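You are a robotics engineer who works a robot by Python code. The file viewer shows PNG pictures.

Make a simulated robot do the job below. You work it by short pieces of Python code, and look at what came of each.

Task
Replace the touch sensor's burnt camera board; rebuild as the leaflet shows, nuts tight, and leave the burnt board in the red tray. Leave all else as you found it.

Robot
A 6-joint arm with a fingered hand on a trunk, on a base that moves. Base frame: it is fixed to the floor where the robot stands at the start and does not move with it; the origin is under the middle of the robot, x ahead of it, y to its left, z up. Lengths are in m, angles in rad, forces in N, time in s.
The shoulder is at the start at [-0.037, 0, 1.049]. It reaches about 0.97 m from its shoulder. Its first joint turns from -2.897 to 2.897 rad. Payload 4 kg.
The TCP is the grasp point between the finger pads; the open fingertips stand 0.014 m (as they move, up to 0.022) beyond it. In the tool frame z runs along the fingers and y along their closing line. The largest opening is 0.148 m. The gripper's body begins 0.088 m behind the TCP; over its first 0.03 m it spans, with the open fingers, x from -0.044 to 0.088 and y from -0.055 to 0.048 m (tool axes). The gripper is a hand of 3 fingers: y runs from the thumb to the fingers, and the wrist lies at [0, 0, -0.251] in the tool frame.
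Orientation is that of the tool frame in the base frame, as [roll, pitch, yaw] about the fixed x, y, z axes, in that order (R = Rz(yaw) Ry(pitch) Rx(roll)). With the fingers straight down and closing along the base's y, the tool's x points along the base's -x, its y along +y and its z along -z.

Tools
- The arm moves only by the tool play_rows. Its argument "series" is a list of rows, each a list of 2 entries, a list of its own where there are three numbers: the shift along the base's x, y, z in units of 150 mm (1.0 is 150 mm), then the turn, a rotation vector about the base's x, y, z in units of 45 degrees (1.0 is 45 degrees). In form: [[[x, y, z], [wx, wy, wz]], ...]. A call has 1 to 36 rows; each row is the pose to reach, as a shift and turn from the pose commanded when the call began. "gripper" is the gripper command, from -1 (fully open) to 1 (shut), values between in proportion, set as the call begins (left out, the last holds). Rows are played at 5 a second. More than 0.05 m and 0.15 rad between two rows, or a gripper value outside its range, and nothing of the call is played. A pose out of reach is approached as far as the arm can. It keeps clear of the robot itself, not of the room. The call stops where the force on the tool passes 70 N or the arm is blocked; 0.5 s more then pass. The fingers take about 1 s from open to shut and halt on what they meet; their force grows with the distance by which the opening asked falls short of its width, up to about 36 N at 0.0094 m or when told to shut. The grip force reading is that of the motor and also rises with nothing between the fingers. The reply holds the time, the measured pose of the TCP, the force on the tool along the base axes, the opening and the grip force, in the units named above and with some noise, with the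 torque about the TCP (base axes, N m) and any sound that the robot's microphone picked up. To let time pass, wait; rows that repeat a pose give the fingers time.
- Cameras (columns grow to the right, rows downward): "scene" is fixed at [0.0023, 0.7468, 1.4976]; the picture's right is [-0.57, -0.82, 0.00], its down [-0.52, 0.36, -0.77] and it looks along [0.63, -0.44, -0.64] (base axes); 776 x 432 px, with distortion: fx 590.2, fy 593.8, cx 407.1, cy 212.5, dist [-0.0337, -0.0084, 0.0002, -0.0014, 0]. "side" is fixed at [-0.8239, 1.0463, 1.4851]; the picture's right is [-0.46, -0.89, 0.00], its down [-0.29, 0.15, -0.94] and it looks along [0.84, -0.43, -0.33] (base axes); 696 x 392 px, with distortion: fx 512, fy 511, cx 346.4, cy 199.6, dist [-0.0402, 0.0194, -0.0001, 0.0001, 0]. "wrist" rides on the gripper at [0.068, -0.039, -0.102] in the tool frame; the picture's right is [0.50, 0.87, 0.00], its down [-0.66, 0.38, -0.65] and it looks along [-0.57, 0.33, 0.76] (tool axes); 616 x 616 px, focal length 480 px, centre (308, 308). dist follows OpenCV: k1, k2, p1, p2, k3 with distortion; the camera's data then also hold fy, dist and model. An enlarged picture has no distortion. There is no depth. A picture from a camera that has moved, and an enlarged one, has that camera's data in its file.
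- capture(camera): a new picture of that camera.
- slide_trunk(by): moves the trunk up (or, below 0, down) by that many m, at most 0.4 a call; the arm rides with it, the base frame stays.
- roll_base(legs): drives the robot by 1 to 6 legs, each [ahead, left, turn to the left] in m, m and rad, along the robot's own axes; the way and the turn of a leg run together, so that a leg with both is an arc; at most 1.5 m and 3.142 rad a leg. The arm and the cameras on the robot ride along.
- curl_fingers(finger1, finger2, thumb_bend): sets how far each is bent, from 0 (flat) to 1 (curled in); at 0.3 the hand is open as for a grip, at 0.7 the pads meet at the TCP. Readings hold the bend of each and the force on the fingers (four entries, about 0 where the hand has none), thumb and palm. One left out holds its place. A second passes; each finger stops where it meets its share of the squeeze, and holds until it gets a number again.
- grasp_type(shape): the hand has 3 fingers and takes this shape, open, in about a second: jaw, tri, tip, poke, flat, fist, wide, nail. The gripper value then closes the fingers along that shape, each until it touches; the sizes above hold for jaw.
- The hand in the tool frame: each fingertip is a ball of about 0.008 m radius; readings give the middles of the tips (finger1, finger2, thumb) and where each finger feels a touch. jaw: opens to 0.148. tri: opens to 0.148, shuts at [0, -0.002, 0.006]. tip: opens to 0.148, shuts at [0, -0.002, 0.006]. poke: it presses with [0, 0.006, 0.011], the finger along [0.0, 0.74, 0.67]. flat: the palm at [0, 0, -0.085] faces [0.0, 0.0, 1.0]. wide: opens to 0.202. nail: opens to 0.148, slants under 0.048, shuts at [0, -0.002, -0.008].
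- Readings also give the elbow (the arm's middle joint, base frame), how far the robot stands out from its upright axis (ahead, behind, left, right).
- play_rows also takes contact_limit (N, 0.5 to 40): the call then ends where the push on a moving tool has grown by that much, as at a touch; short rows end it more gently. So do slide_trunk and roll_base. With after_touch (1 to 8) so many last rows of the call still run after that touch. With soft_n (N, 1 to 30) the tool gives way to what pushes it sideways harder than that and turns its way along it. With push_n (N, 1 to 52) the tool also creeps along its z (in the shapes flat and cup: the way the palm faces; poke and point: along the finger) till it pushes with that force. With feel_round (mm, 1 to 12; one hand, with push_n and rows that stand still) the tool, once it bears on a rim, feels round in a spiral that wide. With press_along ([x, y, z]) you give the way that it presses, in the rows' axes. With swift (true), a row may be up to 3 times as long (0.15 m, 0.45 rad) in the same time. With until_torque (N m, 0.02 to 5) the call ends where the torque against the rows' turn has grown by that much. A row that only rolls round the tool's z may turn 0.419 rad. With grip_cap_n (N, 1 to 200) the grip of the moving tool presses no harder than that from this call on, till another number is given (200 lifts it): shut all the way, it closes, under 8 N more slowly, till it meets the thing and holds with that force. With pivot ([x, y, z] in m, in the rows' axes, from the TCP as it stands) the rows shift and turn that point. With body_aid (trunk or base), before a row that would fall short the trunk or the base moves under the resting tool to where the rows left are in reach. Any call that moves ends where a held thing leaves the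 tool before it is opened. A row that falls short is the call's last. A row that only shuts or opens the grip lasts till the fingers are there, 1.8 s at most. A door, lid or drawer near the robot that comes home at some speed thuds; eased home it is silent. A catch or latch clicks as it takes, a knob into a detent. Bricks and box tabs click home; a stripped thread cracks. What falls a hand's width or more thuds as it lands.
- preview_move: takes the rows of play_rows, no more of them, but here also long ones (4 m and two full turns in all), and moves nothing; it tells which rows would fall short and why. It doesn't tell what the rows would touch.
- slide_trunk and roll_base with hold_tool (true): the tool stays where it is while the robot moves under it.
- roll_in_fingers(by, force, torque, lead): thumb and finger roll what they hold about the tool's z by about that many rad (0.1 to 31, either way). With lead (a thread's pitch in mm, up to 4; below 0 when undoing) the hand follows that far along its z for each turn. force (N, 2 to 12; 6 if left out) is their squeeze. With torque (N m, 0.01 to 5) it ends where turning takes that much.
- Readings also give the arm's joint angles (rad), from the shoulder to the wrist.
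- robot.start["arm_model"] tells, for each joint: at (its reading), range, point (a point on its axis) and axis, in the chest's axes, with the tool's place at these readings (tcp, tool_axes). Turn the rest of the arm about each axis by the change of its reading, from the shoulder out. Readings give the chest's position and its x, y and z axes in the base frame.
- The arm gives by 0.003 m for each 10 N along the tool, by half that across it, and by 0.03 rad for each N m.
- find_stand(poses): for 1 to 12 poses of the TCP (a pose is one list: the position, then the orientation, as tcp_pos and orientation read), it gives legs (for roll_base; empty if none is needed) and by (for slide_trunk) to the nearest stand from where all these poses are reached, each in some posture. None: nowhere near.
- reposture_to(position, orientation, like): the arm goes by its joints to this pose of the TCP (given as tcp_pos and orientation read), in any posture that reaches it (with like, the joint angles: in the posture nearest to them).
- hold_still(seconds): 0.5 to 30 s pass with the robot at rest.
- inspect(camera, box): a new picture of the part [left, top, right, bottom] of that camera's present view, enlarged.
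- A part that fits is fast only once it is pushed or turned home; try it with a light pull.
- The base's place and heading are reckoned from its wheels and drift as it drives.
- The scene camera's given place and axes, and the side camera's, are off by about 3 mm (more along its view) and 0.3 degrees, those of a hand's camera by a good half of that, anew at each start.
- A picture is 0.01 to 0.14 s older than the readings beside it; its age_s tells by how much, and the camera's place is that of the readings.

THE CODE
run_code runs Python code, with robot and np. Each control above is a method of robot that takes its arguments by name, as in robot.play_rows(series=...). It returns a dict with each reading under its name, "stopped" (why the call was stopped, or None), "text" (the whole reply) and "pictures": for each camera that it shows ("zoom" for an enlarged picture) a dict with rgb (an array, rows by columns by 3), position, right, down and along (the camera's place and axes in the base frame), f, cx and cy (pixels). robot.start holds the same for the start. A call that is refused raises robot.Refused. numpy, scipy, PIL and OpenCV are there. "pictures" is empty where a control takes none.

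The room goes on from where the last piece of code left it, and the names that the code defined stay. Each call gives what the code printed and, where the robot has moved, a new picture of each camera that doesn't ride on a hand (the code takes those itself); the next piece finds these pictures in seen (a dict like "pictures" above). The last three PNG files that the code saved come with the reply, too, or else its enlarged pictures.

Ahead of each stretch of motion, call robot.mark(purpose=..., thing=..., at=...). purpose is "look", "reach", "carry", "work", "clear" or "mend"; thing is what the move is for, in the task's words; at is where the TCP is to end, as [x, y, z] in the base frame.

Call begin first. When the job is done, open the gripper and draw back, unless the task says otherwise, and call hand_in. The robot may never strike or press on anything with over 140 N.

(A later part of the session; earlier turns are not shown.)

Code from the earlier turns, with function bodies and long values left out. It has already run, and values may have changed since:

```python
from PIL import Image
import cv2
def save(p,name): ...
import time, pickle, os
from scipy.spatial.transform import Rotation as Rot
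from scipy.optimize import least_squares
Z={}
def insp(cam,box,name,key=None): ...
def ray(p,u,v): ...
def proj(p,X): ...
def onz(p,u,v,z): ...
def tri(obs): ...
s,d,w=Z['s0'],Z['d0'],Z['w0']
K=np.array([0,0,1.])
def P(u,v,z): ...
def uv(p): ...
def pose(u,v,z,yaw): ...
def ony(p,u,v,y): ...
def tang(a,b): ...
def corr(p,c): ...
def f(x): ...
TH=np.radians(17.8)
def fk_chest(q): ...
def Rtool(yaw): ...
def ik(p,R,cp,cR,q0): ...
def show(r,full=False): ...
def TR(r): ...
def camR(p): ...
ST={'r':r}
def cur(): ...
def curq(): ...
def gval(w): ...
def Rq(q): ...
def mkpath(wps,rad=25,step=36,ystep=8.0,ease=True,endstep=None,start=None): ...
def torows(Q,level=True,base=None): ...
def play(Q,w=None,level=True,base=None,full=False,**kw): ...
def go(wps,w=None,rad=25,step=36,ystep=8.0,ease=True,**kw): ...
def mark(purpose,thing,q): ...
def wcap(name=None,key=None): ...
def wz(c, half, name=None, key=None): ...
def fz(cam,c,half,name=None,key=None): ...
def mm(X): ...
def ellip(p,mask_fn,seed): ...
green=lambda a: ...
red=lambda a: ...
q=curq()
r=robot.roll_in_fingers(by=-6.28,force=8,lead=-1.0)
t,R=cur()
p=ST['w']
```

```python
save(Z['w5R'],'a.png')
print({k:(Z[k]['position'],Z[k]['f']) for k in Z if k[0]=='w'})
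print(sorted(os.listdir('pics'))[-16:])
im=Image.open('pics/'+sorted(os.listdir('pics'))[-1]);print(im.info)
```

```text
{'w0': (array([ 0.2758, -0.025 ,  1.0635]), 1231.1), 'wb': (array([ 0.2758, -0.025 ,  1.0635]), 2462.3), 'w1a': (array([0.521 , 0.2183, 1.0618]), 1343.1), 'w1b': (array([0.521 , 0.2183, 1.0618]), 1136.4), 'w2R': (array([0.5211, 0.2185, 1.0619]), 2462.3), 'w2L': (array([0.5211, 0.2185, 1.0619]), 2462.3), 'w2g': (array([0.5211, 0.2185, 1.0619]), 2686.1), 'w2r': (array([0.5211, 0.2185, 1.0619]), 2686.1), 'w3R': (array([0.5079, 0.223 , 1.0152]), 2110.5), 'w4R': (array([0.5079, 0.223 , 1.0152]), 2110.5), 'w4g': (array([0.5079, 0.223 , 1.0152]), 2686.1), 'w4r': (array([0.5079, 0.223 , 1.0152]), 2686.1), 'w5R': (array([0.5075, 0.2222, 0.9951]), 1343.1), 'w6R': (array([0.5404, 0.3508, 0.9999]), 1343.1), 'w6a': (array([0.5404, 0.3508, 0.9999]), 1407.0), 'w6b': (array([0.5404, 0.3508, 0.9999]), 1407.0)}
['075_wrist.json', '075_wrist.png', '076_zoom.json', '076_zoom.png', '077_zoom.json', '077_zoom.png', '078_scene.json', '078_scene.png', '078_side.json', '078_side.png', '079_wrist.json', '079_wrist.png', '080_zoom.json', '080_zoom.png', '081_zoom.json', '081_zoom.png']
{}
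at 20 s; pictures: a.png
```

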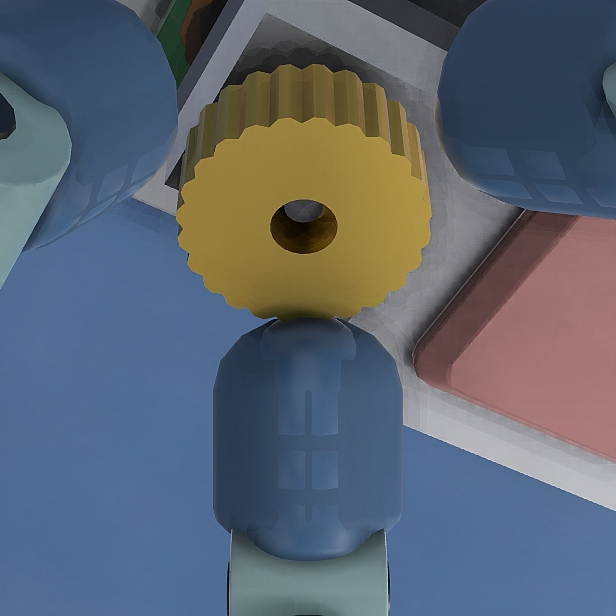

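```python
import json,glob
def loadpic(fn):
    j=json.load(open(fn.replace('.png','.json')));p={k:(np.array(v) if isinstance(v,list) else v) for k,v in j.items()}
    p['rgb']=np.array(Image.open(fn).convert('RGB'));return p
for fn in sorted(glob.glob('pics/*_wrist.png')):
    p=loadpic(fn);print(fn,{k:v for k,v in p.items() if k in('position','f','cx','cy')})
print(open('pics/079_wrist.json').read())
```

```text
pics/000_wrist.png {'position': array([ 0.2758, -0.025 ,  1.0635]), 'f': 479.7, 'cx': 308.0, 'cy': 308.0}
pics/004_wrist.png {'position': array([ 0.2758, -0.025 ,  1.0635]), 'f': 479.7, 'cx': 308.0, 'cy': 308.0}
pics/037_wrist.png {'position': array([0.521 , 0.2183, 1.0618]), 'f': 479.7, 'cx': 308.0, 'cy': 308.0}
pics/039_wrist.png {'position': array([0.521 , 0.2183, 1.0618]), 'f': 479.7, 'cx': 308.0, 'cy': 308.0}
pics/040_wrist.png {'position': array([0.521 , 0.2183, 1.0618]), 'f': 479.7, 'cx': 308.0, 'cy': 308.0}
pics/041_wrist.png {'position': array([0.521 , 0.2183, 1.0618]), 'f': 479.7, 'cx': 308.0, 'cy': 308.0}
pics/042_wrist.png {'position': array([0.521 , 0.2183, 1.0618]), 'f': 479.7, 'cx': 308.0, 'cy': 308.0}
pics/043_wrist.png {'position': array([0.521 , 0.2183, 1.0618]), 'f': 479.7, 'cx': 308.0, 'cy': 308.0}
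pics/044_wrist.png {'position': array([0.521 , 0.2183, 1.0618]), 'f': 479.7, 'cx': 308.0, 'cy': 308.0}
pics/045_wrist.png {'position': array([0.521 , 0.2183, 1.0618]), 'f': 479.7, 'cx': 308.0, 'cy': 308.0}
pics/046_wrist.png {'position': array([0.521 , 0.2183, 1.0618]), 'f': 479.7, 'cx': 308.0, 'cy': 308.0}
pics/051_wrist.png {'position': array([0.5211, 0.2185, 1.0619]), 'f': 479.7, 'cx': 308.0, 'cy': 308.0}
pics/052_wrist.png {'position': array([0.5211, 0.2185, 1.0619]), 'f': 479.7, 'cx': 308.0, 'cy': 308.0}
pics/054_wrist.png {'position': array([0.5211, 0.2185, 1.0619]), 'f': 479.7, 'cx': 308.0, 'cy': 308.0}
pics/060_wrist.png {'position': array([0.5079, 0.223 , 1.0152]), 'f': 479.7, 'cx': 308.0, 'cy': 308.0}
pics/064_wrist.png {'position': array([0.5079, 0.223 , 1.0152]), 'f': 479.7, 'cx': 308.0, 'cy': 308.0}
pics/070_wrist.png {'position': array([0.5075, 0.2222, 0.9951]), 'f': 479.7, 'cx': 308.0, 'cy': 308.0}
pics/075_wrist.png {'position': array([0.5397, 0.3503, 1.0001]), 'f': 479.7, 'cx': 308.0, 'cy': 308.0}
pics/079_wrist.png {'position': array([0.5404, 0.3508, 0.9999]), 'f': 479.7, 'cx': 308.0, 'cy': 308.0}
{"position": [0.5404, 0.3508, 0.9999], "right": [0.9548, 0.297, -0.0005], "down": [0.2247, -0.7212, 0.6553], "along": [0.1943, -0.6259, -0.7553], "f": 479.7, "cx": 308.0, "cy": 308.0, "age_s": 0.112}
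at 20 s; pictures: none, as the robot has not moved
```

```python
PV={'v2':loadpic('pics/054_wrist.png'),'v4':loadpic('pics/064_wrist.png'),'v5':loadpic('pics/070_wrist.png'),'v6':loadpic('pics/079_wrist.png')}
TOOL={'v2':TR(dict(tcp_pos=[0.5735,0.2758,0.9604],orientation=[-3.141,0,-2.817])),'v4':Z['w4R']['tool'],'v5':Z['w5R']['tool'],'v6':Z['w6a']['tool']}
def blob(p,seed,rad,kind='dark'):
    x0,y0=int(round(seed[0])),int(round(seed[1]));R_=int(rad*1.7)
    xa,ya=max(0,x0-R_),max(0,y0-R_)
    a=p['rgb'][ya:y0+R_+1,xa:x0+R_+1].astype(np.float32);s=8
    a=cv2.resize(a,None,fx=s,fy=s,interpolation=cv2.INTER_CUBIC)
    g={'dark':-a.mean(2),'green':a[...,1]-a[...,0],'red':a[...,0]-a[...,1],'yellow':a[...,0]-a[...,2],'blue':a[...,2]-a[...,0]}[kind]
    cy,cx=int((y0-ya+.5)*s),int((x0-xa+.5)*s);yy,xx=np.mgrid[:g.shape[0],:g.shape[1]];rr=np.hypot(xx-cx,yy-cy)/s
    th=(np.median(g[rr<rad*.6])+np.median(g[(rr>rad*1.25)&(rr<rad*1.6)]))/2
    m=(g>th).astype(np.uint8);cs,_=cv2.findContours(m,cv2.RETR_EXTERNAL,cv2.CHAIN_APPROX_NONE)
    cs=[c for c in cs if cv2.pointPolygonTest(c,(cx,cy),False)>=0]
    e=cv2.fitEllipse(cs[0]);return xa+(e[0][0]+.5)/s,ya+(e[0][1]+.5)/s,np.round(np.array(e[1])/s,1)
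def corner(p,seed,w=4):
    g=cv2.cvtColor(p['rgb'],cv2.COLOR_RGB2GRAY).astype(np.float32)
    c=cv2.cornerSubPix(g,np.array([[seed]],np.float32)-.5,(w,w),(-1,-1),(3,50,1e-3))[0,0]+.5
    return float(c[0]),float(c[1])
OB=[]  # (view, picture, point, u, v, sigma)
def ab(view,p,name,seed,rad,kind,sg=.3):
    u,v,e=blob(p,seed,rad,kind);print(view,name,round(u,1),round(v,1),e);OB.append((view,p,name,u,v,sg))
def am(view,p,name,u,v,sg=1.): OB.append((view,p,name,u+.5,v+.5,sg))
p=PV['v2'];ab('v2',p,'green',(292,64),14,'green');ab('v2',p,'red',(469,62),14,'red');ab('v2',p,'scrBR',(243,143),9,'dark');ab('v2',p,'scrFL',(584,135),9,'dark')
am('v2',Z['w2R'],'nutR',311.5,309,1.5);am('v2',Z['w2R'],'inFR',568,208,1.5);am('v2',Z['w2R'],'brdBR',17,241,2)
for n,sd in dict(covFL=(539,168),covBL=(443,268),covBR=(336,213)).items(): c=corner(p,sd,3);print(n,c);OB.append(('v2',p,n,*c,.6))
ab('v2',p,'nutL',(525,255),7,'dark',.7)
p=PV['v4'];ab('v4',p,'green',(255,110),16,'green');ab('v4',p,'red',(461,105),16,'red');ab('v4',p,'scrFL',(594,185),10,'dark')
am('v4',Z['w4R'],'nutR',289.5,296.5,1.5);am('v4',Z['w4R'],'inFR',564,168,1.5);am('v4',Z['w4R'],'covBR',286.5,557.5,1.5);am('v4',Z['w4R'],'brdBR',53,128,2)
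c=corner(p,(432,343),3);print(c);OB.append(('v4',p,'covBL',*c,.6));ab('v4',p,'nutL',(528,336),7,'dark',.7)
p=PV['v5'];ab('v5',p,'green',(254,133),17,'green');ab('v5',p,'red',(478,125),17,'red')
am('v5',Z['w5R'],'nutR',304,226,1.2);c=corner(p,(446,382),3);print(c);OB.append(('v5',p,'covBL',*c,.6))
c=corner(p,(327,76),3);print(c);OB.append(('v5',p,'brdFR',*c,.8))
a,b=Z['w6a'],Z['w6b']
ab('v6',a,'scrFR',(224,509),32,'dark',1);ab('v6',b,'scrBR',(419,525),32,'dark',1)
am('v6',a,'covFR',207.5,362.5);am('v6',a,'inFR',411,359);am('v6',b,'inBR',227,382.5);am('v6',b,'covBR',433,378);am('v6',a,'brdFR',310.5,404,1.5);am('v6',b,'brdBR',330,424,1.5)
def model(m):
    a,b,zd,su,sv,zs,c,e,zc,zn,bu,bv,zb,ou,ov=m
    M=dict(red=(-a,0,zd),blue=(a,0,zd),yellow=(0,b,zd),green=(0,-b,zd),nutR=(0,-48,zn),nutL=(0,48,zn))
    for F,sU in(('F',-1),('B',1)):
        for L,sV in(('L',1),('R',-1)):
            M['scr'+F+L]=(sU*su,sV*sv,zs);M['cov'+F+L]=(sU*c+ou,sV*c+ov,zc);M['in'+F+L]=(sU*e+ou,sV*c+ov,zc);M['brd'+F+L]=(sU*bu,sV*bv,zb)
    return M
m0=np.array([42.8,71.8,0,45.7,75.8,1,30.7,12,56.6,71.7,30.3,58.4,3.5,0,0]);ms=np.array([.5,.3,.001,.5,.3,1,.3,1,.5,.5,.5,.3,.5,.3,.3])
def Ssys(s): # sensor frame -> base ; s=(u,v,z mm, yaw deg)
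    return P(*(s[:3]/1000)),Rot.from_euler('z',TH+np.radians(s[3])).as_matrix()
CM0=np.array([0.068,-0.039,-0.102]);CR0=Rot.from_matrix(np.array([[0.5,-0.6556,-0.5660],[0.866,0.3785,0.3268],[0,-0.6535,0.7569]])).as_matrix()
def withpose(p,t,R):
    q=dict(p);q['position']=t;q['right'],q['down'],q['along']=R.T;return q
views=list(PV)
def f(x):
    m=x[:15];M=model(m);r=list((m-m0)/ms);cams=x[15:].reshape(-1,6)
    for view,p,n,u,v,sg in OB:
        c=cams[views.index(view)]
        o,Rs=Ssys(np.array([619,143.5,816.8,0]))
        r+=list((proj(corr(p,c/1000),o+Rs@np.array(M[n])/1000)-[u,v])/sg)
    r+=list((cams/[10,10,10,30,30,30]).ravel())
    return np.array(r)
sol=least_squares(f,np.r_[m0,np.zeros(6*len(views))]);print(sol.x[:15]);print(np.round(sol.fun[15:15+2*len(OB)],1))
cov=np.linalg.inv(sol.jac.T@sol.jac);sd=np.sqrt(np.diag(cov))[15:].reshape(-1,6)
for i,v in enumerate(views):
    c=sol.x[15+6*i:21+6*i];q=corr(PV[v],c/1000);t,R=TOOL[v]
    print(v,'corr to camera place uvz',uv(c[:3]),uv(c[3:]),'sd',sd[i].round(1),'\n   mount by tcp',R.T@(q['position']-t)*1000,Rot.from_matrix(R.T@camR(q)@CR0.T).as_rotvec()*1000)
```

```text
v2 green 292.7 64.6 [26.2 29. ]
v2 red 469.9 61.9 [24.6 31. ]
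v2 scrBR 244.1 143.0 [17.5 18.9]
v2 scrFL 583.9 136.2 [15.7 22.2]
covFL (540.012939453125, 165.73538208007812)
covBL (442.84527587890625, 269.0937805175781)
covBR (336.29071044921875, 213.06112670898438)
v2 nutL 526.0 256.0 [ 9.6 17. ]
v4 green 255.2 110.0 [30.2 32.6]
v4 red 461.5 105.2 [28.1 34.9]
v4 scrFL 594.5 184.9 [17.5 25.1]
(431.73553466796875, 343.59771728515625)
v4 nutL 528.1 336.5 [11.5 18.9]
v5 green 254.2 133.0 [32.3 34.5]
v5 red 478.2 125.9 [30.  37.9]
(447.02593994140625, 383.1688537597656)
(326.1422424316406, 74.76648712158203)
v6 scrFR 223.8 509.1 [60.9 70.4]
v6 scrBR 419.4 526.0 [61.2 71.5]
[42.907  71.8515  0.     45.8435 75.735   0.2186 30.9228 11.9372 56.5526 71.6115 30.9186 58.6526  3.3663  0.0454 -0.0429]
[ 0.3  0.   0.2  0.1  0.2 -0.1 -0.1  0.2 -0.2  0.1 -0.1  0.3 -0.7 -0.   0.5 -0.7 -0.1 -0.2  0.   0.2  0.1 -0.4  0.7  0.   0.1  0.1 -0.3 -0.1 -0.2 -0.2 -0.1
  0.5 -0.5 -0.2 -0.9 -0.1  0.7 -0.6  0.8  0.2 -0.4 -0.8  0.   0.  -0.1 -0.   0.7 -0.1  0.5  2.2  0.1  0.2  0.6  0.4  0.3  0.3 -0.2 -0.5  0.4  0.  -0.4  0.2
 -0.7 -0.5 -0.5 -0.5]
v2 corr to camera place uvz [-0.6326 -1.6703  2.3306] [  1.0148   0.4761 -11.9591] sd [0.4 0.5 0.6 2.2 1.6 1.1] 
   mount by tcp [  68.5938  -39.3192 -103.8073] [-1.1299 -0.2886 13.0619]
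v4 corr to camera place uvz [-1.3372  0.2886  2.4371] [  1.072   -0.0293 -14.5304] sd [0.4 0.4 0.6 2.3 1.9 1.3] 
   mount by tcp [  69.3071  -38.3897 -104.1455] [-1.8584  1.2384 13.8379]
v5 corr to camera place uvz [-0.8699 -0.3467  1.2316] [  0.2716   2.4924 -11.4557] sd [0.6 0.5 0.6 2.9 2.9 2.2] 
   mount by tcp [  68.9266  -38.7936 -105.4397] [-1.6479  1.5385 11.2118]
v6 corr to camera place uvz [-2.8846 -3.8889  1.2484] [  0.8878   1.6123 -13.3891] sd [0.4 0.7 0.5 4.  1.9 1.5] 
   mount by tcp [  64.0816  -41.1934 -104.0713] [ 2.7148  1.5826 13.6155]
at 20 s; pictures: none, as the robot has not moved
```

```python
MS=sol.x[:15].copy();MOD=model(MS)
def solve_all(use='tcp',verbose=True):
    views=list(TOOL)
    def f(x):
        s=x[:4];mt=x[4:10];N=x[10:].reshape(-1,6);o,Rs=Ssys(s);r=[]
        for view,p,n,u,v,sg in OB:
            nz=N[views.index(view)]
            if use=='tcp': t,R=TOOL[view]
            else:
                R=camR(p)@CR0.T;t=p['position']-R@CM0
            R=Rot.from_rotvec(nz[3:]/1000).as_matrix()@R;t=t+nz[:3]/1000
            q=withpose(p,t+R@(CM0+mt[:3]/1000),R@Rot.from_rotvec(mt[3:]/1000).as_matrix()@CR0)
            r+=list((proj(q,o+Rs@np.array(MOD[n])/1000)-[u,v])/sg)
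        r+=list((N/[.7,.7,.7,2,2,2]).ravel())+list(mt/[1.5,1.5,1.5,3,3,3])+[(s[2]-816.8)/1.5]
        return np.array(r)
    so=least_squares(f,np.r_[619,143.5,816.8,.7,np.zeros(6+6*len(views))])
    if verbose:
        print(use,'cost',round(so.cost,1),'sensor',so.x[:4],'mount',so.x[4:10])
        for v,n in zip(views,so.x[10:].reshape(-1,6)): print('  ',v,uv(n[:3]).round(2),uv(n[3:]).round(1))
    return so
so=solve_all('tcp');so2=solve_all('cam')
o,Rs=Ssys(so.x[:4]);print(mm(o+Rs@np.array(MOD['nutR'])/1000),mm(o+Rs@np.array(MOD['nutL'])/1000))
```

```text
tcp cost 13.8 sensor [621.4251 143.5013 815.6475   0.7281] mount [-2.4776 -0.5111 -1.1464 -0.3255  0.6373  0.4812]
   v2 [ 0.66 -0.43 -0.36] [ 0.4 -0.8 -0. ]
   v4 [-0.32  0.36 -0.1 ] [ 1.2  0.5 -0.6]
   v5 [-0.04  0.18  1.09] [0.6 0.6 1. ]
   v6 [-0.3  -0.1  -0.38] [ 1.6  1.4 -0.4]
cam cost 13.3 sensor [621.2258 145.0876 815.9156   0.7386] mount [-2.2319  0.2141 -0.877  -0.1776  0.2287  0.1561]
   v2 [ 0.53 -0.83  0.56] [0.4 0.1 0.8]
   v4 [-0.1   0.78  0.68] [ 1.  -0.  -1.2]
   v5 [-0.2   0.22 -0.52] [-0.   0.7  0.7]
   v6 [-0.23 -0.17 -0.53] [ 0.5  1.3 -0.3]
[622.04  95.51 887.26] [620.82 191.5  887.26]
at 20 s; pictures: none, as the robot has not moved
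```

```python
SENS=so.x[:4].copy();MT=so.x[4:10].copy()
def tocam(p,tool,nz=np.zeros(6)):
    t,R=tool;R=Rot.from_rotvec(nz[3:]/1000).as_matrix()@R;t=t+nz[:3]/1000
    return withpose(p,t+R@(CM0+MT[:3]/1000),R@Rot.from_rotvec(MT[3:]/1000).as_matrix()@CR0)
def S2B(x):
    o,Rs=Ssys(SENS);return o+np.asarray(x,float)@Rs.T/1000
def B2S(X):
    o,Rs=Ssys(SENS);return (np.asarray(X)-o)@Rs*1000
N=so.x[10:].reshape(-1,6)
a=tocam(Z['w6a'],TOOL['v6'],N[3]);b=tocam(Z['w6b'],TOOL['v6'],N[3]);c=tocam(Z['w4R'],TOOL['v4'],N[1])
zc=(SENS[2]+56.55)/1000
print('gel base',B2S(onz(a,268,100,zc)),B2S(onz(a,450,268,zc)),B2S(onz(b,366,100,zc)))
for h in (2,3,4,5):
    print(h,B2S(onz(a,297,100,zc+h/1000)),B2S(onz(a,450,241,zc+h/1000)),B2S(onz(b,335,100,zc+h/1000)))
# nut knurl height
top=onz(c,290,133,(SENS[2]+71.6)/1000);print(B2S(top))
for h in (8,9,10,11,12): print(h,proj(c,top-K*h/1000))
```

```text
gel base [-22.1535  -8.6884  56.55  ] [ -7.8313 -22.7004  56.55  ] [22.1935 -7.4696 56.55  ]
2 [-19.4432  -8.2676  58.55  ] [ -7.5831 -19.706   58.55  ] [19.3461 -6.9605 58.55  ]
3 [-19.2903  -8.0306  59.55  ] [ -7.5245 -19.3781  59.55  ] [19.1906 -6.7339 59.55  ]
4 [-19.1374  -7.7936  60.55  ] [ -7.4659 -19.0502  60.55  ] [19.0351 -6.5073 60.55  ]
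5 [-18.9845  -7.5567  61.55  ] [ -7.4074 -18.7223  61.55  ] [18.8795 -6.2808 61.55  ]
[-10.9902 -54.1567  71.6   ]
8 [290.3764  79.2857]
9 [290.4213  72.881 ]
10 [290.4657  66.5417]
11 [290.5097  60.2667]
12 [290.5532  54.055 ]
at 20 s; pictures: none, as the robot has not moved
```

```python
NR=mm(S2B([0,-48,71.6]));NL=mm(S2B([0,48,71.6]));print(NR,NL)
mark('mend','right nut: grip it anew, centred',(NR[0],NR[1],889))
r=go([(621.8,90,905,52),(NR[0],NR[1],905,-40),(NR[0],NR[1],889,-66)],w=31,rad=5,step=5,ystep=8.3,full=True)
wcap('a.png','v7');wz((312,290),110,'b.png','w7R');fz('scene',(618.6,105,890),35,'c.png','s7');
```

```text
[622.04  95.51 887.25] [620.82 191.5  887.25]
t 24.2 uvz [621.9  97.1 888.5] yaw 294.13 tilt [0.08 0.04] F [-0.6 -0.5  0.4] M [ 0.01  0.01 -0.03] w 0.0321 gf 0.0 stop None
t: 24.2
tcp_pos: [0.5624, 0.2826, 0.8885]
orientation: [-3.14, 0.0, -0.839]
contact_force: [-0.4, -0.7, 0.4]
moment: [0.01, 0.01, -0.03]
gripper_width: 0.0321
gripper_force: 0.0
shape: tip
bend: [0.62, 0.62, 0.62]
finger forces: [0.1, 0.1, 0.1, 0.0, 0.1, 0.1]
fingertips: [[0.0211, 0.0115, 0.0061], [-0.0205, 0.0123, 0.0058], [-0.0002, -0.022, 0.0064]]
joint angles: [-0.068, 0.101, 0.0, 2.238, -0.019, 0.621, 2.819]
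elbow: [0.347, 0.1896, 1.4025]
joints allow a turn about the tool's z of: [0.175, -5.76]
trunk travel left (down, up): [-0.2, 0.117]
robot x, y, heading: [0.2537, 0.1519, 0.326]
stands out: [0.425, 0.309, 0.347, 0.26]
chest position: [0.1876, 0.1318, 1.0547]
chest axes: [[0.9326, 0.3134, -0.179], [-0.3186, 0.9479, 0.0], [0.1696, 0.057, 0.9839]]
at 24 s; pictures: scene, side, a.png, b.png, c.png
```

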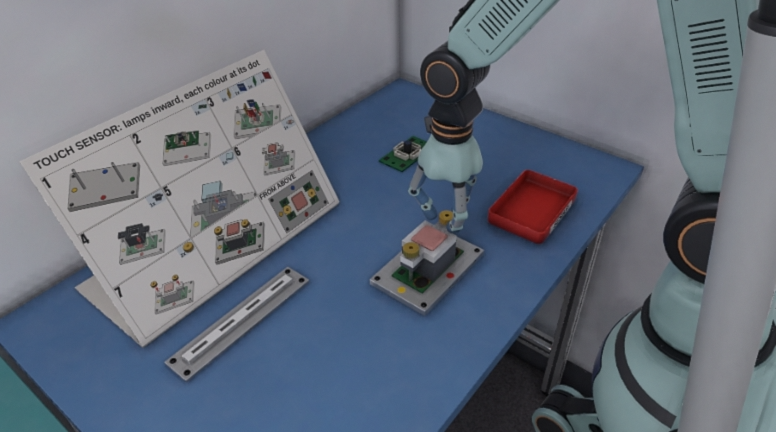

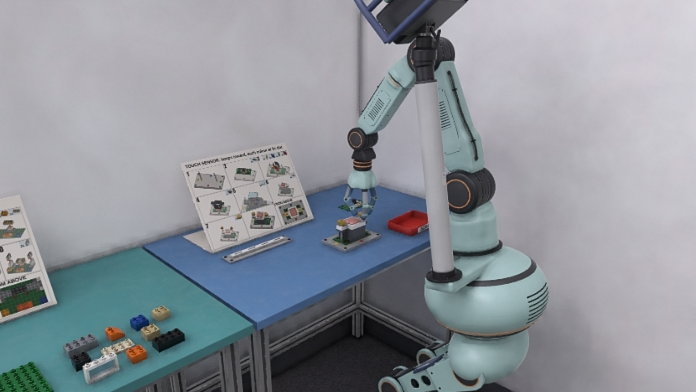

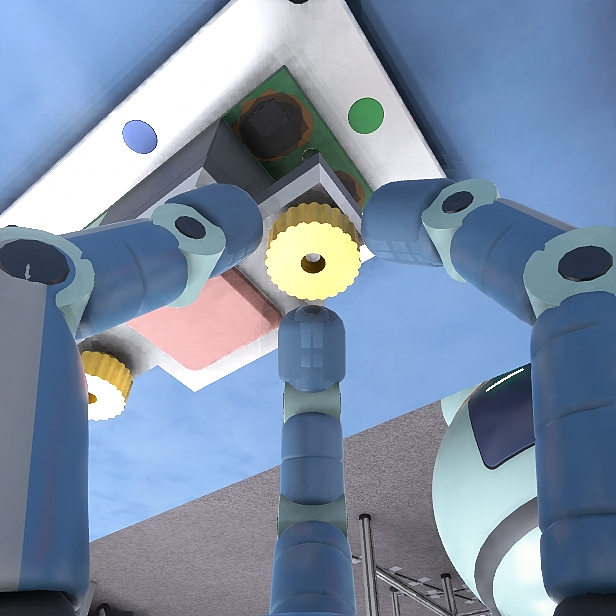

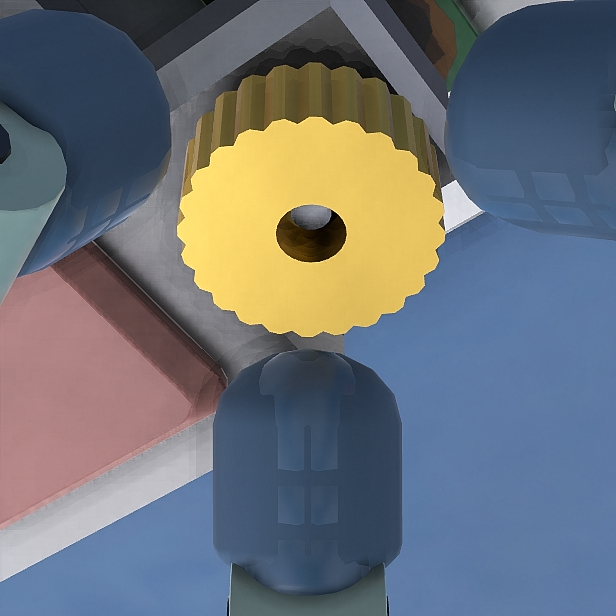

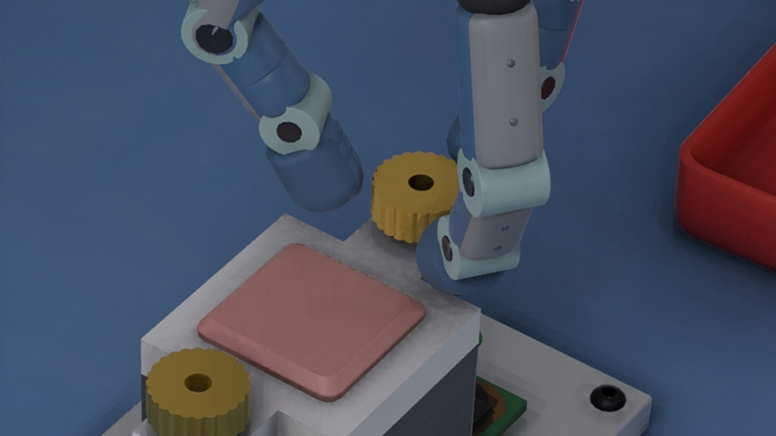

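```python
TOOL['v7']=cur();p=Z['v7']
ab('v7',p,'green',(366,115),17,'green');ab('v7',p,'blue',(140,137),17,'blue')
am('v7',Z['w7R'],'nutR',311,233,1.2)
for n,sd in dict(covFL=(194,391),brdBR=(285,66)).items(): c=corner(p,sd,3);print(n,c);OB.append(('v7',p,n,*c,.7))
so=solve_all('tcp');so2=solve_all('cam')
SENS=so.x[:4].copy();MT=so.x[4:10].copy();N=so.x[10:].reshape(-1,6)
t,R=cur();print('true tool in sensor frame',B2S(t+N[-1][:3]/1000))
```

```text
v7 green 366.2 115.9 [33.9 36.7]
v7 blue 139.7 136.9 [29.8 37.6]
covFL (194.5790557861328, 392.1204833984375)
brdBR (284.32757568359375, 64.50045013427734)
tcp cost 23.7 sensor [621.9215 143.7331 815.6817   0.6538] mount [-2.704  -0.0456 -1.1353  0.2434  0.3638  0.4613]
   v2 [ 0.84 -0.6  -0.31] [ 0.8 -0.6 -1.1]
   v4 [-0.13  0.19 -0.05] [ 1.7  0.6 -1.8]
   v5 [0.14 0.02 1.14] [1.1 0.7 0.2]
   v6 [-0.09  0.54 -0.35] [ 1.6  1.  -1.3]
   v7 [-0.75 -0.14 -0.17] [ 1.6 -1.6  4. ]
cam cost 19.6 sensor [621.2927 145.0427 815.9681   0.6874] mount [-2.2967  0.2452 -0.824   0.2609  0.3325  0.1558]
   v2 [ 0.51 -0.85  0.67] [0.8 0.1 0.1]
   v4 [-0.11  0.75  0.79] [ 1.4 -0.  -1.9]
   v5 [-0.2   0.21 -0.41] [0.3 0.8 0.1]
   v6 [-0.17 -0.18 -0.41] [ 0.3  1.1 -0.9]
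   v7 [-0.03  0.07 -0.46] [ 0.6 -1.5  2.7]
true tool in sensor frame [ -1.3395 -46.7155  72.6461]
at 24 s; pictures: none, as the robot has not moved
```

```python
def tips(r=None):
    r=r or ST['r'];T=np.array(r['fingertips'])*1000
    A=2*(T[1:,:2]-T[0,:2]);b=(T[1:,:2]**2).sum(1)-(T[0,:2]**2).sum();c=np.linalg.solve(A,b)
    t,R=TR(r)
    print('tips',T.round(1).tolist(),'centre',c.round(2),'in uv',uv(R@np.r_[c,0])[:2].round(2),'r',np.linalg.norm(T[0,:2]-c).round(2),'forces',r['finger forces'],'touch',r.get('touch'))
    return c
mark('work','right nut: undo it',(622.3,95.8,889))
q=curq();tg=q+[1.0,-1.2,0.3,0]
r=play([tg,tg,tg,tg],w=0,level=False,grip_cap_n=14,full=True);tips()
wcap();wz((312,290),110,'b.png','w8R');
```

```text
t 25.4 uvz [621.5  96.1 887.8] yaw 294.24 tilt [0.08 0.04] F [ 1.2 -0.2  0.1] M [ 0.02 -0.02 -0.02] w 0.0204 gf 9.9 stop None
t: 25.4
tcp_pos: [0.5624, 0.2815, 0.8878]
orientation: [-3.14, 0.0, -0.837]
contact_force: [1.2, 0.2, 0.1]
mean force: [0.59, 0.48, 0.4]
moment: [0.02, -0.01, -0.02]
gripper_width: 0.0204
gripper_force: 9.9
shape: tip
bend: [0.65, 0.65, 0.65]
finger forces: [7.7, 7.2, 0.0, 0.0, 9.2, 0.1]
fingertips: [[0.0148, 0.011, 0.0053], [-0.0154, 0.0094, 0.0045], [-0.0001, -0.0167, 0.0054]]
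touch: [[0.0118, 0.0055, 0.0065], [-0.0108, 0.0049, 0.0048], [0.0004, -0.0106, 0.0057]]
joint angles: [-0.066, 0.103, 0.0, 2.234, -0.019, 0.621, 2.813]
elbow: [0.3493, 0.1892, 1.3958]
joints allow a turn about the tool's z of: [0.175, -5.76]
trunk travel left (down, up): [-0.2, 0.117]
robot x, y, heading: [0.2537, 0.1519, 0.326]
stands out: [0.426, 0.309, 0.347, 0.26]
chest position: [0.1876, 0.1318, 1.0547]
chest axes: [[0.9326, 0.3134, -0.1789], [-0.3186, 0.9479, 0.0], [0.1696, 0.057, 0.9839]]
tips [[14.8, 11.0, 5.3], [-15.4, 9.4, 4.5], [-0.1, -16.7, 5.4]] centre [0.19 1.  ] in uv [-0.84 -0.58] r 17.71 forces [7.7, 7.2, 0.0, 0.0, 9.2, 0.1] touch [[0.0118, 0.0055, 0.0065], [-0.0108, 0.0049, 0.0048], [0.0004, -0.0106, 0.0057]]
at 25 s; pictures: scene, side, b.png
```

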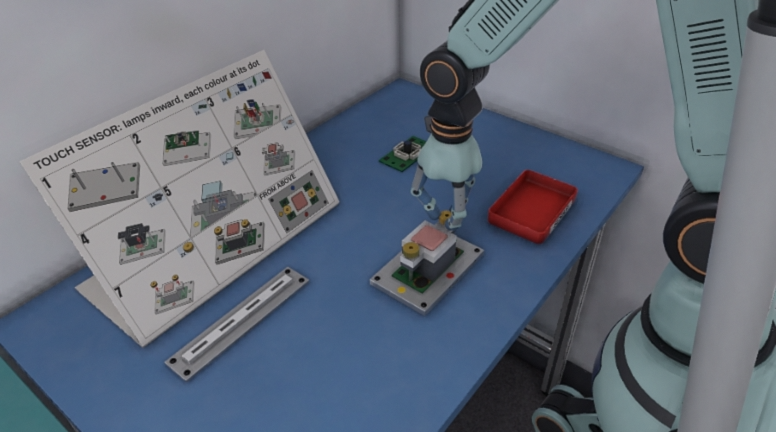

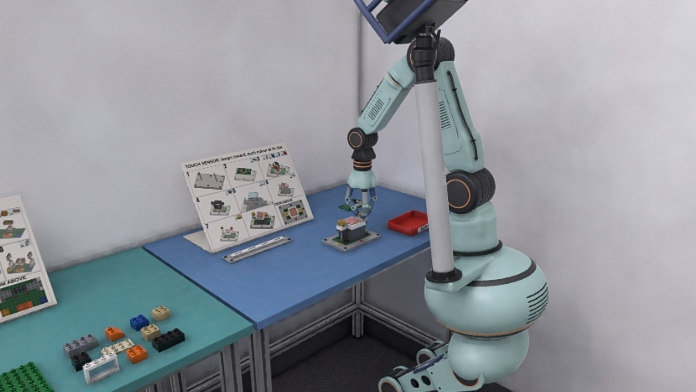

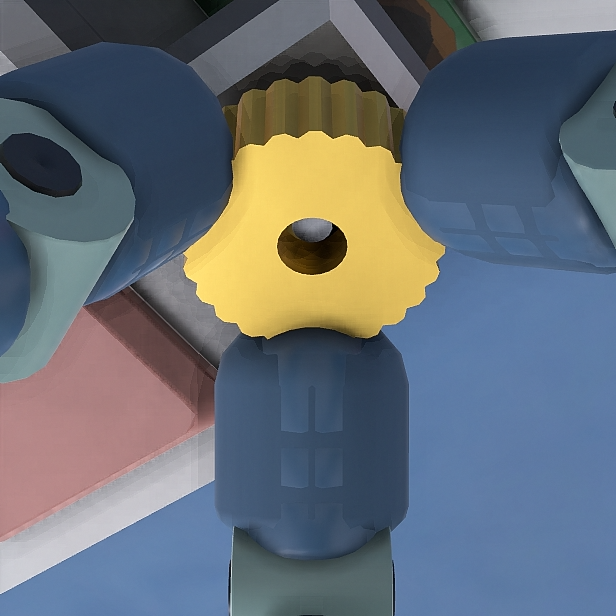

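```python
def turnrows(dyaw,dz,dxy=(0,0),stepdeg=21,pre=0,ramp=(0.35,0.7)):
    sp=list(ramp);n=max(0,int(np.ceil(abs(dyaw)/stepdeg-sum(ramp)-1.1)));sp=np.array(sp+[1]*n+[0.7,0.4])
    fr=np.r_[np.zeros(pre),np.cumsum(sp)/sp.sum()]
    q=curq();return np.array([q+f_*np.array([dxy[0],dxy[1],dz,dyaw]) for f_ in fr])
Q=turnrows(324,1.8,ramp=(0.15,0.3,0.6))
try:
    r=play(Q,level=False,full=True)
except robot.Refused as e:
    print('refused',e)
tips()
wcap('a.png','v9');wz((312,290),110,'b.png','w9R');fz('scene',(618.6,105,890),35,'c.png','s9');
```

```text
t 29.6 uvz [622.6  94.9 893.2] yaw 258.26 tilt [ 0.36 -0.43] F [ 2.  -2.9  5.2] M [-0.02 -0.03 -0.01] w 0.0172 gf 13.9 stop None
t: 29.6
tcp_pos: [0.5638, 0.2807, 0.8932]
orientation: [-3.134, -0.006, -1.465]
contact_force: [2.8, -2.1, 5.2]
moment: [-0.01, -0.03, -0.01]
gripper_width: 0.0172
gripper_force: 13.9
shape: tip
bend: [0.67, 0.68, 0.67]
finger forces: [11.2, 12.1, 0.1, 0.1, 12.1, 0.0]
fingertips: [[0.0141, 0.0052, 0.0041], [-0.0144, 0.0043, 0.0035], [-0.0003, -0.0102, 0.0031]]
touch: [[0.0113, 0.0057, 0.0129], [-0.0112, 0.0059, 0.0133], [0.0008, -0.0106, 0.0104]]
joint angles: [-0.073, 0.096, 0.0, 2.229, -0.038, 0.634, -2.82]
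elbow: [0.3435, 0.1893, 1.3973]
joints allow a turn about the tool's z of: [5.76, -0.175]
trunk travel left (down, up): [-0.2, 0.117]
robot x, y, heading: [0.2537, 0.152, 0.326]
stands out: [0.397, 0.309, 0.347, 0.26]
chest position: [0.1874, 0.1316, 1.0547]
chest axes: [[0.9326, 0.3135, -0.1788], [-0.3186, 0.9479, 0.0002], [0.1695, 0.0568, 0.9839]]
tips [[14.1, 5.2, 4.1], [-14.4, 4.3, 3.5], [-0.3, -10.2, 3.1]] centre [-0.13  4.07] in uv [-3.96  0.95] r 14.27 forces [11.2, 12.1, 0.1, 0.1, 12.1, 0.0] touch [[0.0113, 0.0057, 0.0129], [-0.0112, 0.0059, 0.0133], [0.0008, -0.0106, 0.0104]]
at 30 s; pictures: scene, side, a.png, b.png, c.png
```

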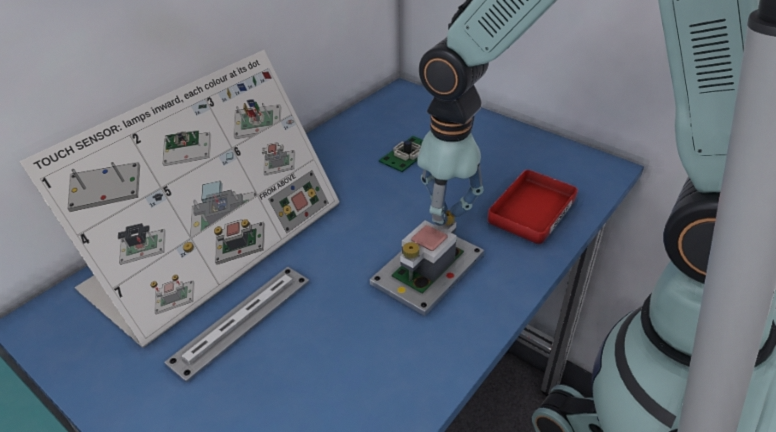

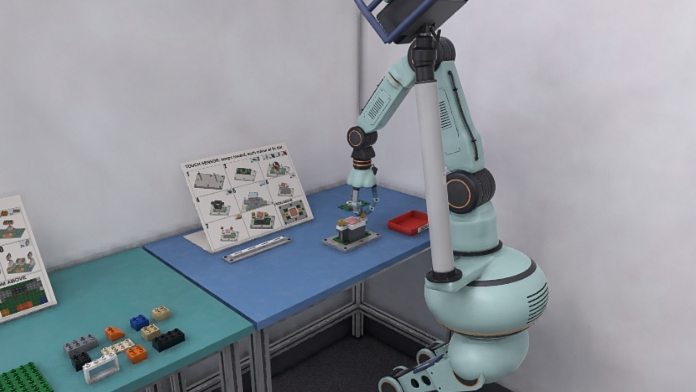

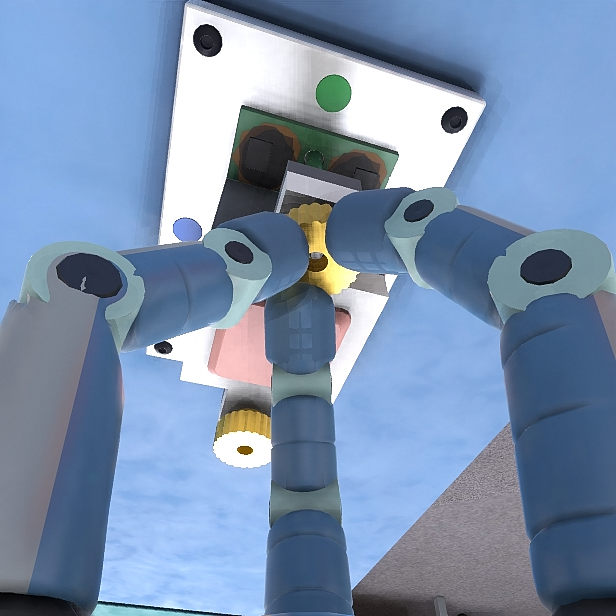

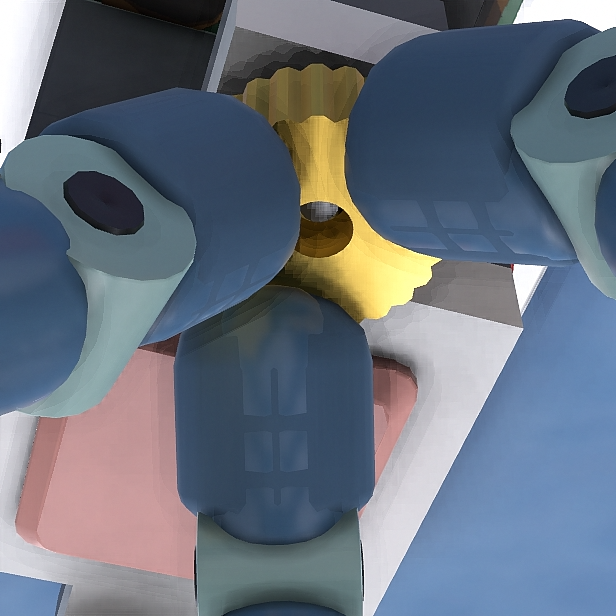

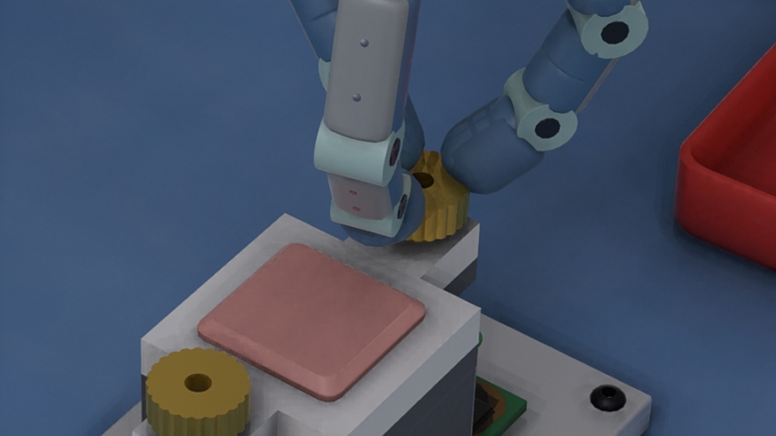

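```python
# scene camera against the sensor frame
sobs=[(s,'red',461,273.5),(s,'yellow',283.5,325.5),(s,'nutR',449,55.5),(s,'nutL',318,173),(s,'covFL',402.5,207),(s,'covFR',483.5,129),(s,'covBR',370,74),(s,'covBL',285,148),(s,'brdFL',360,333),(s,'brdFR',511,183),(s,'brdBL',247,273),
(Z['s7'],'nutR',421,183),(Z['s7'],'nutL',198,383),(Z['s7'],'covBR',286,214),(Z['s7'],'covBL',141,340),(Z['s7'],'covFR',480,309),(Z['s7'],'brdFR',527,403)]
def fs(x):
    r=[]
    for p,n,u,v in sobs: r+=list(proj(corr(p,x/1000),S2B(MOD[n]))-[u+.5,v+.5])
    return np.r_[r,x[:3]/8,x[3:]/np.array([4,4,15])]
ss=least_squares(fs,np.zeros(6));SC=ss.x/1000;print(ss.x,np.round(ss.fun,1))
def sc(p): return corr(p,SC)
def overlay(p,cam,items,name):
    im=p['rgb'].copy()
    for it in items:
        if it[0]=='ball':
            c=proj(cam,it[1]);rr=it[2]/1000*cam['f']/((it[1]-cam['position'])@cam['along'])
            cv2.circle(im,(int(c[0]*16-8),int(c[1]*16-8)),int(rr*16),it[3] if len(it)>3 else (255,0,0),1,cv2.LINE_AA,4);cv2.circle(im,(int(c[0]),int(c[1])),2,(255,0,0),-1)
        else:
            c=proj(cam,np.array(it[1]));cv2.polylines(im,[np.int32(c*16-8)],it[0]=='poly',it[2] if len(it)>2 else (0,255,0),1,cv2.LINE_AA,4)
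    save(im,name)
def circ(c,r_,n=48): return [S2B(np.array(c)+[r_*np.cos(a),r_*np.sin(a),0]) for a in np.linspace(0,2*np.pi,n,endpoint=False)]
t,R=TOOL['v7'];t=t+N[4][:3]/1000
T7=np.array([[0.0211, 0.0115, 0.0061], [-0.0205, 0.0123, 0.0058], [-0.0002, -0.022, 0.0064]])
items=[('ball',t+R@x,8) for x in T7]+[('poly',circ((0,-48,71.6),12.4)),('poly',circ((0,-48,61.6),12.4))]
overlay(Z['s7'],sc(Z['s7']),items,'a.png')
overlay(Z['w7R'],tocam(Z['w7R'],TOOL['v7'],N[4]),items,'b.png')
t,R=cur();T9=np.array(ST['r']['fingertips'])
items=[('ball',t+R@x,8) for x in T9]+[('poly',circ((0,-48,71.6),12.4)),('poly',circ((0,-48,61.6),12.4))]
overlay(Z['s9'],sc(Z['s9']),items,'c.png')
```

```text
[-9.0516 -1.1727 -1.0088 -0.4867 -1.8169 13.6804] [-0.1  0.2  0.5  0.1 -0.   0.1  0.1  0.2 -0.8  1.   0.4  0.6 -0.9 -0.1 -0.3 -0.4  0.4  1.5  0.4  1.3 -0.2 -1.7 -0.2  0.1  0.5 -0.1 -1.   0.3  0.6 -0.6  0.3
 -0.1  0.  -1.2 -1.1 -0.1 -0.1 -0.1 -0.5  0.9]
at 30 s; pictures: a.png, b.png, c.png
```

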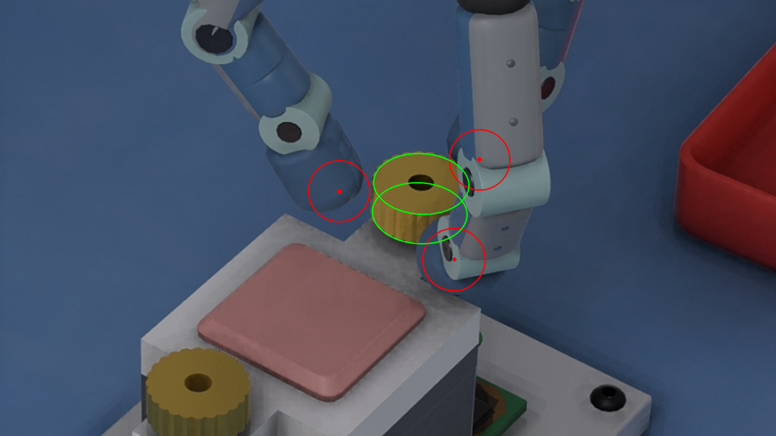

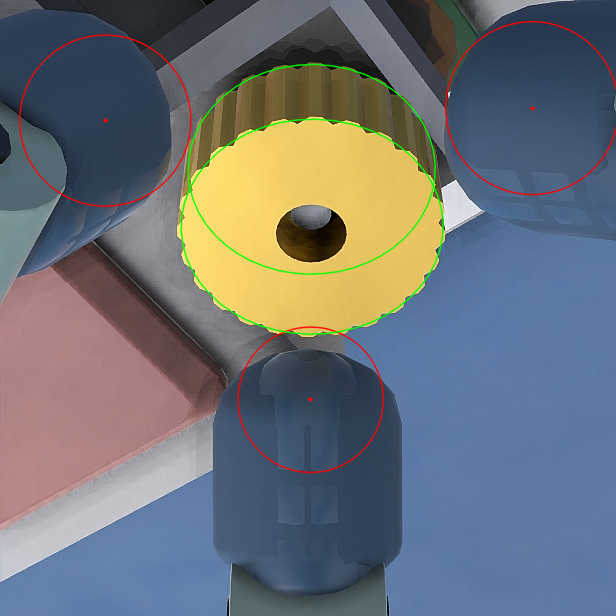

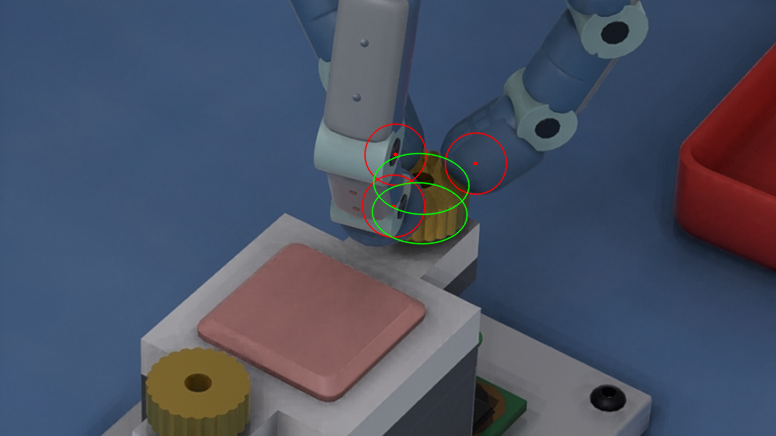

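```python
zd=fz('side',(622,105,890),22,'b.png','d9')
dobs=[(d,'red',417,281),(d,'yellow',220.5,301),(d,'green',459,205),(d,'nutR',423,64.5),(d,'nutL',262,123.5),(d,'covFL',346,167),(d,'covFR',448,125),(d,'covBR',344,90),(d,'brdFL',298,305),(d,'brdFR',491,226),(d,'brdBL',193,264)]
def fs(x):
    r=[]
    for p,n,u,v in dobs: r+=list(proj(corr(p,x/1000),S2B(MOD[n]))-[u+.5,v+.5])
    return np.r_[r,x[:3]/15,x[3:]/np.array([4,4,15])]
ss=least_squares(fs,np.zeros(6));DC=ss.x/1000;print(ss.x,np.round(ss.fun,1))
def dc(p): return corr(p,DC)
overlay(zd,dc(zd),items,'a.png')
overlay(Z['w9R'],tocam(Z['w9R'],cur()),items,'c.png')
```

```text
[-2.0271 -7.8753 -0.5771 -0.3333 -1.8932  8.7343] [ 0.6 -0.5  1.  -0.  -0.1 -0.1 -0.   0.1  0.2 -0.  -0.6 -0.5  0.6  1.9 -1.3 -0.6 -0.4  0.9  0.3 -0.2 -0.3 -0.9 -0.1 -0.5 -0.  -0.1 -0.5  0.6]
at 30 s; pictures: b.png, a.png, c.png
```

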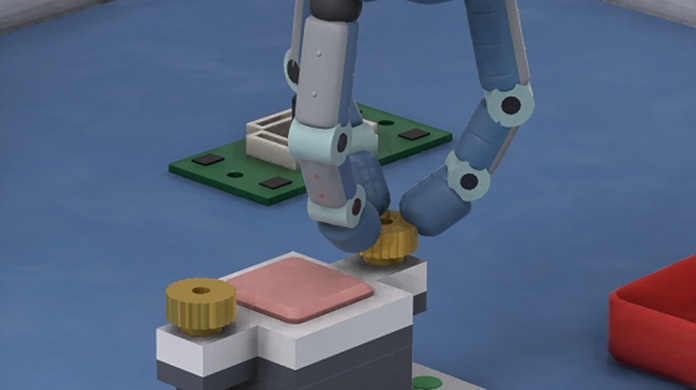

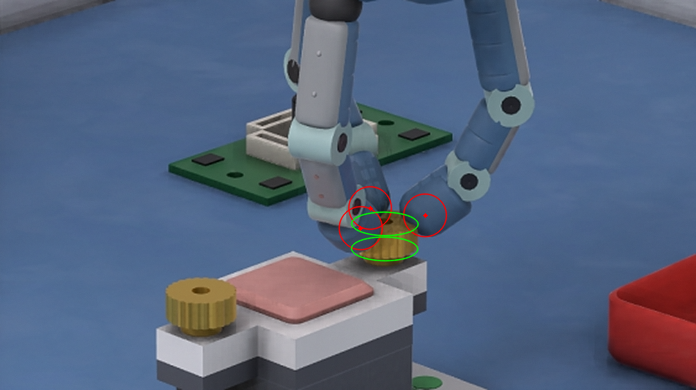

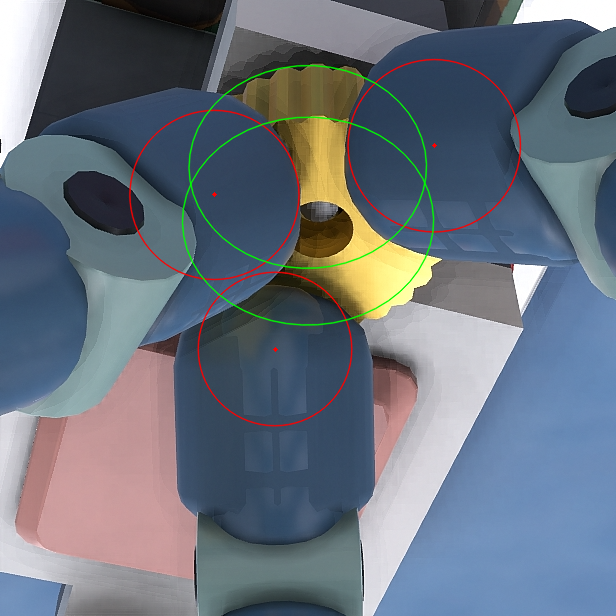

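```python
TOOL['v9']=cur();p=Z['v9']
ab('v9',p,'green',(333,93),17,'green');ab('v9',p,'scrBR',(207,40),14,'dark');ab('v9',p,'scrFR',(454,120),13,'dark');ab('v9',p,'nutL',(245,450),6,'dark',.7)
for n,sd in dict(brdBR=(241,105),brdFR=(398,152),covBL=(180,381)).items(): c=corner(p,sd,3);print(n,c);OB.append(('v9',p,n,*c,.7))
so=solve_all('tcp');so2=solve_all('cam')
N=so.x[10:].reshape(-1,6);SENS=so.x[:4].copy();MT=so.x[4:10].copy()
t,R=cur();print('true tool in sensor frame',B2S(t+N[-1][:3]/1000))
Q=turnrows(-324,0,pre=2)
r=play(Q,w=31,level=False)
wcap('a.png','v10');wz((312,290),110,'b.png','w10R');fz('scene',(618.6,105,890),35,'c.png','s10');
```

```text
v9 green 333.6 93.4 [35.1 37.1]
v9 scrBR 207.7 40.6 [28.3 33.4]
v9 scrFR 454.4 120.0 [24.3 29. ]
v9 nutL 245.1 450.3 [ 9. 16.]
brdBR (241.8438262939453, 104.98567962646484)
brdFR (398.0, 152.0)
covBL (179.905517578125, 379.328369140625)
tcp cost 66.9 sensor [621.708  143.5145 815.7074   0.8118] mount [-2.8414 -0.3048 -1.1313 -0.4502  0.5252  0.5044]
   v2 [ 0.64 -0.62 -0.29] [ 0.2 -0.8  1.2]
   v4 [-0.35  0.15 -0.03] [1.  0.6 0.6]
   v5 [-0.09 -0.02  1.16] [0.4 0.5 1.9]
   v6 [ 0.05  0.34 -0.33] [1.8 1.4 0.7]
   v7 [-0.97 -0.54 -0.18] [ 2.1 -2.   5.8]
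   v9 [ 0.71  0.7  -0.09] [ -0.1   3.4 -10.2]
cam cost 62.1 sensor [620.9542 144.911  815.996    0.8452] mount [-2.2922 -0.0568 -0.8017 -0.3436  0.4458  0.1642]
   v2 [ 0.33 -0.73  0.71] [0.3 0.  2.4]
   v4 [-0.32  0.85  0.84] [ 0.7 -0.1  0.4]
   v5 [-0.42  0.3  -0.36] [-0.3  0.6  1.8]
   v6 [-0.17 -0.44 -0.37] [0.4 1.4 1. ]
   v7 [-0.46 -0.14 -0.43] [ 1.1 -1.7  4.4]
   v9 [ 1.05  0.16 -0.22] [ -0.1   2.9 -10. ]
true tool in sensor frame [  0.9412 -47.9249  77.4024]
t 35.2 uvz [622.   95.9 891.7] yaw 293.67 tilt [0.27 0.18] F [ 0.9 -0.3 -0.1] M [-0.02 -0.04  0.01] w 0.0315 gf 0.1 stop None
    ["joints allow a turn about the tool's z of: [0.175, -5.76]"]
at 35 s; pictures: scene, side, a.png, b.png, c.png
```

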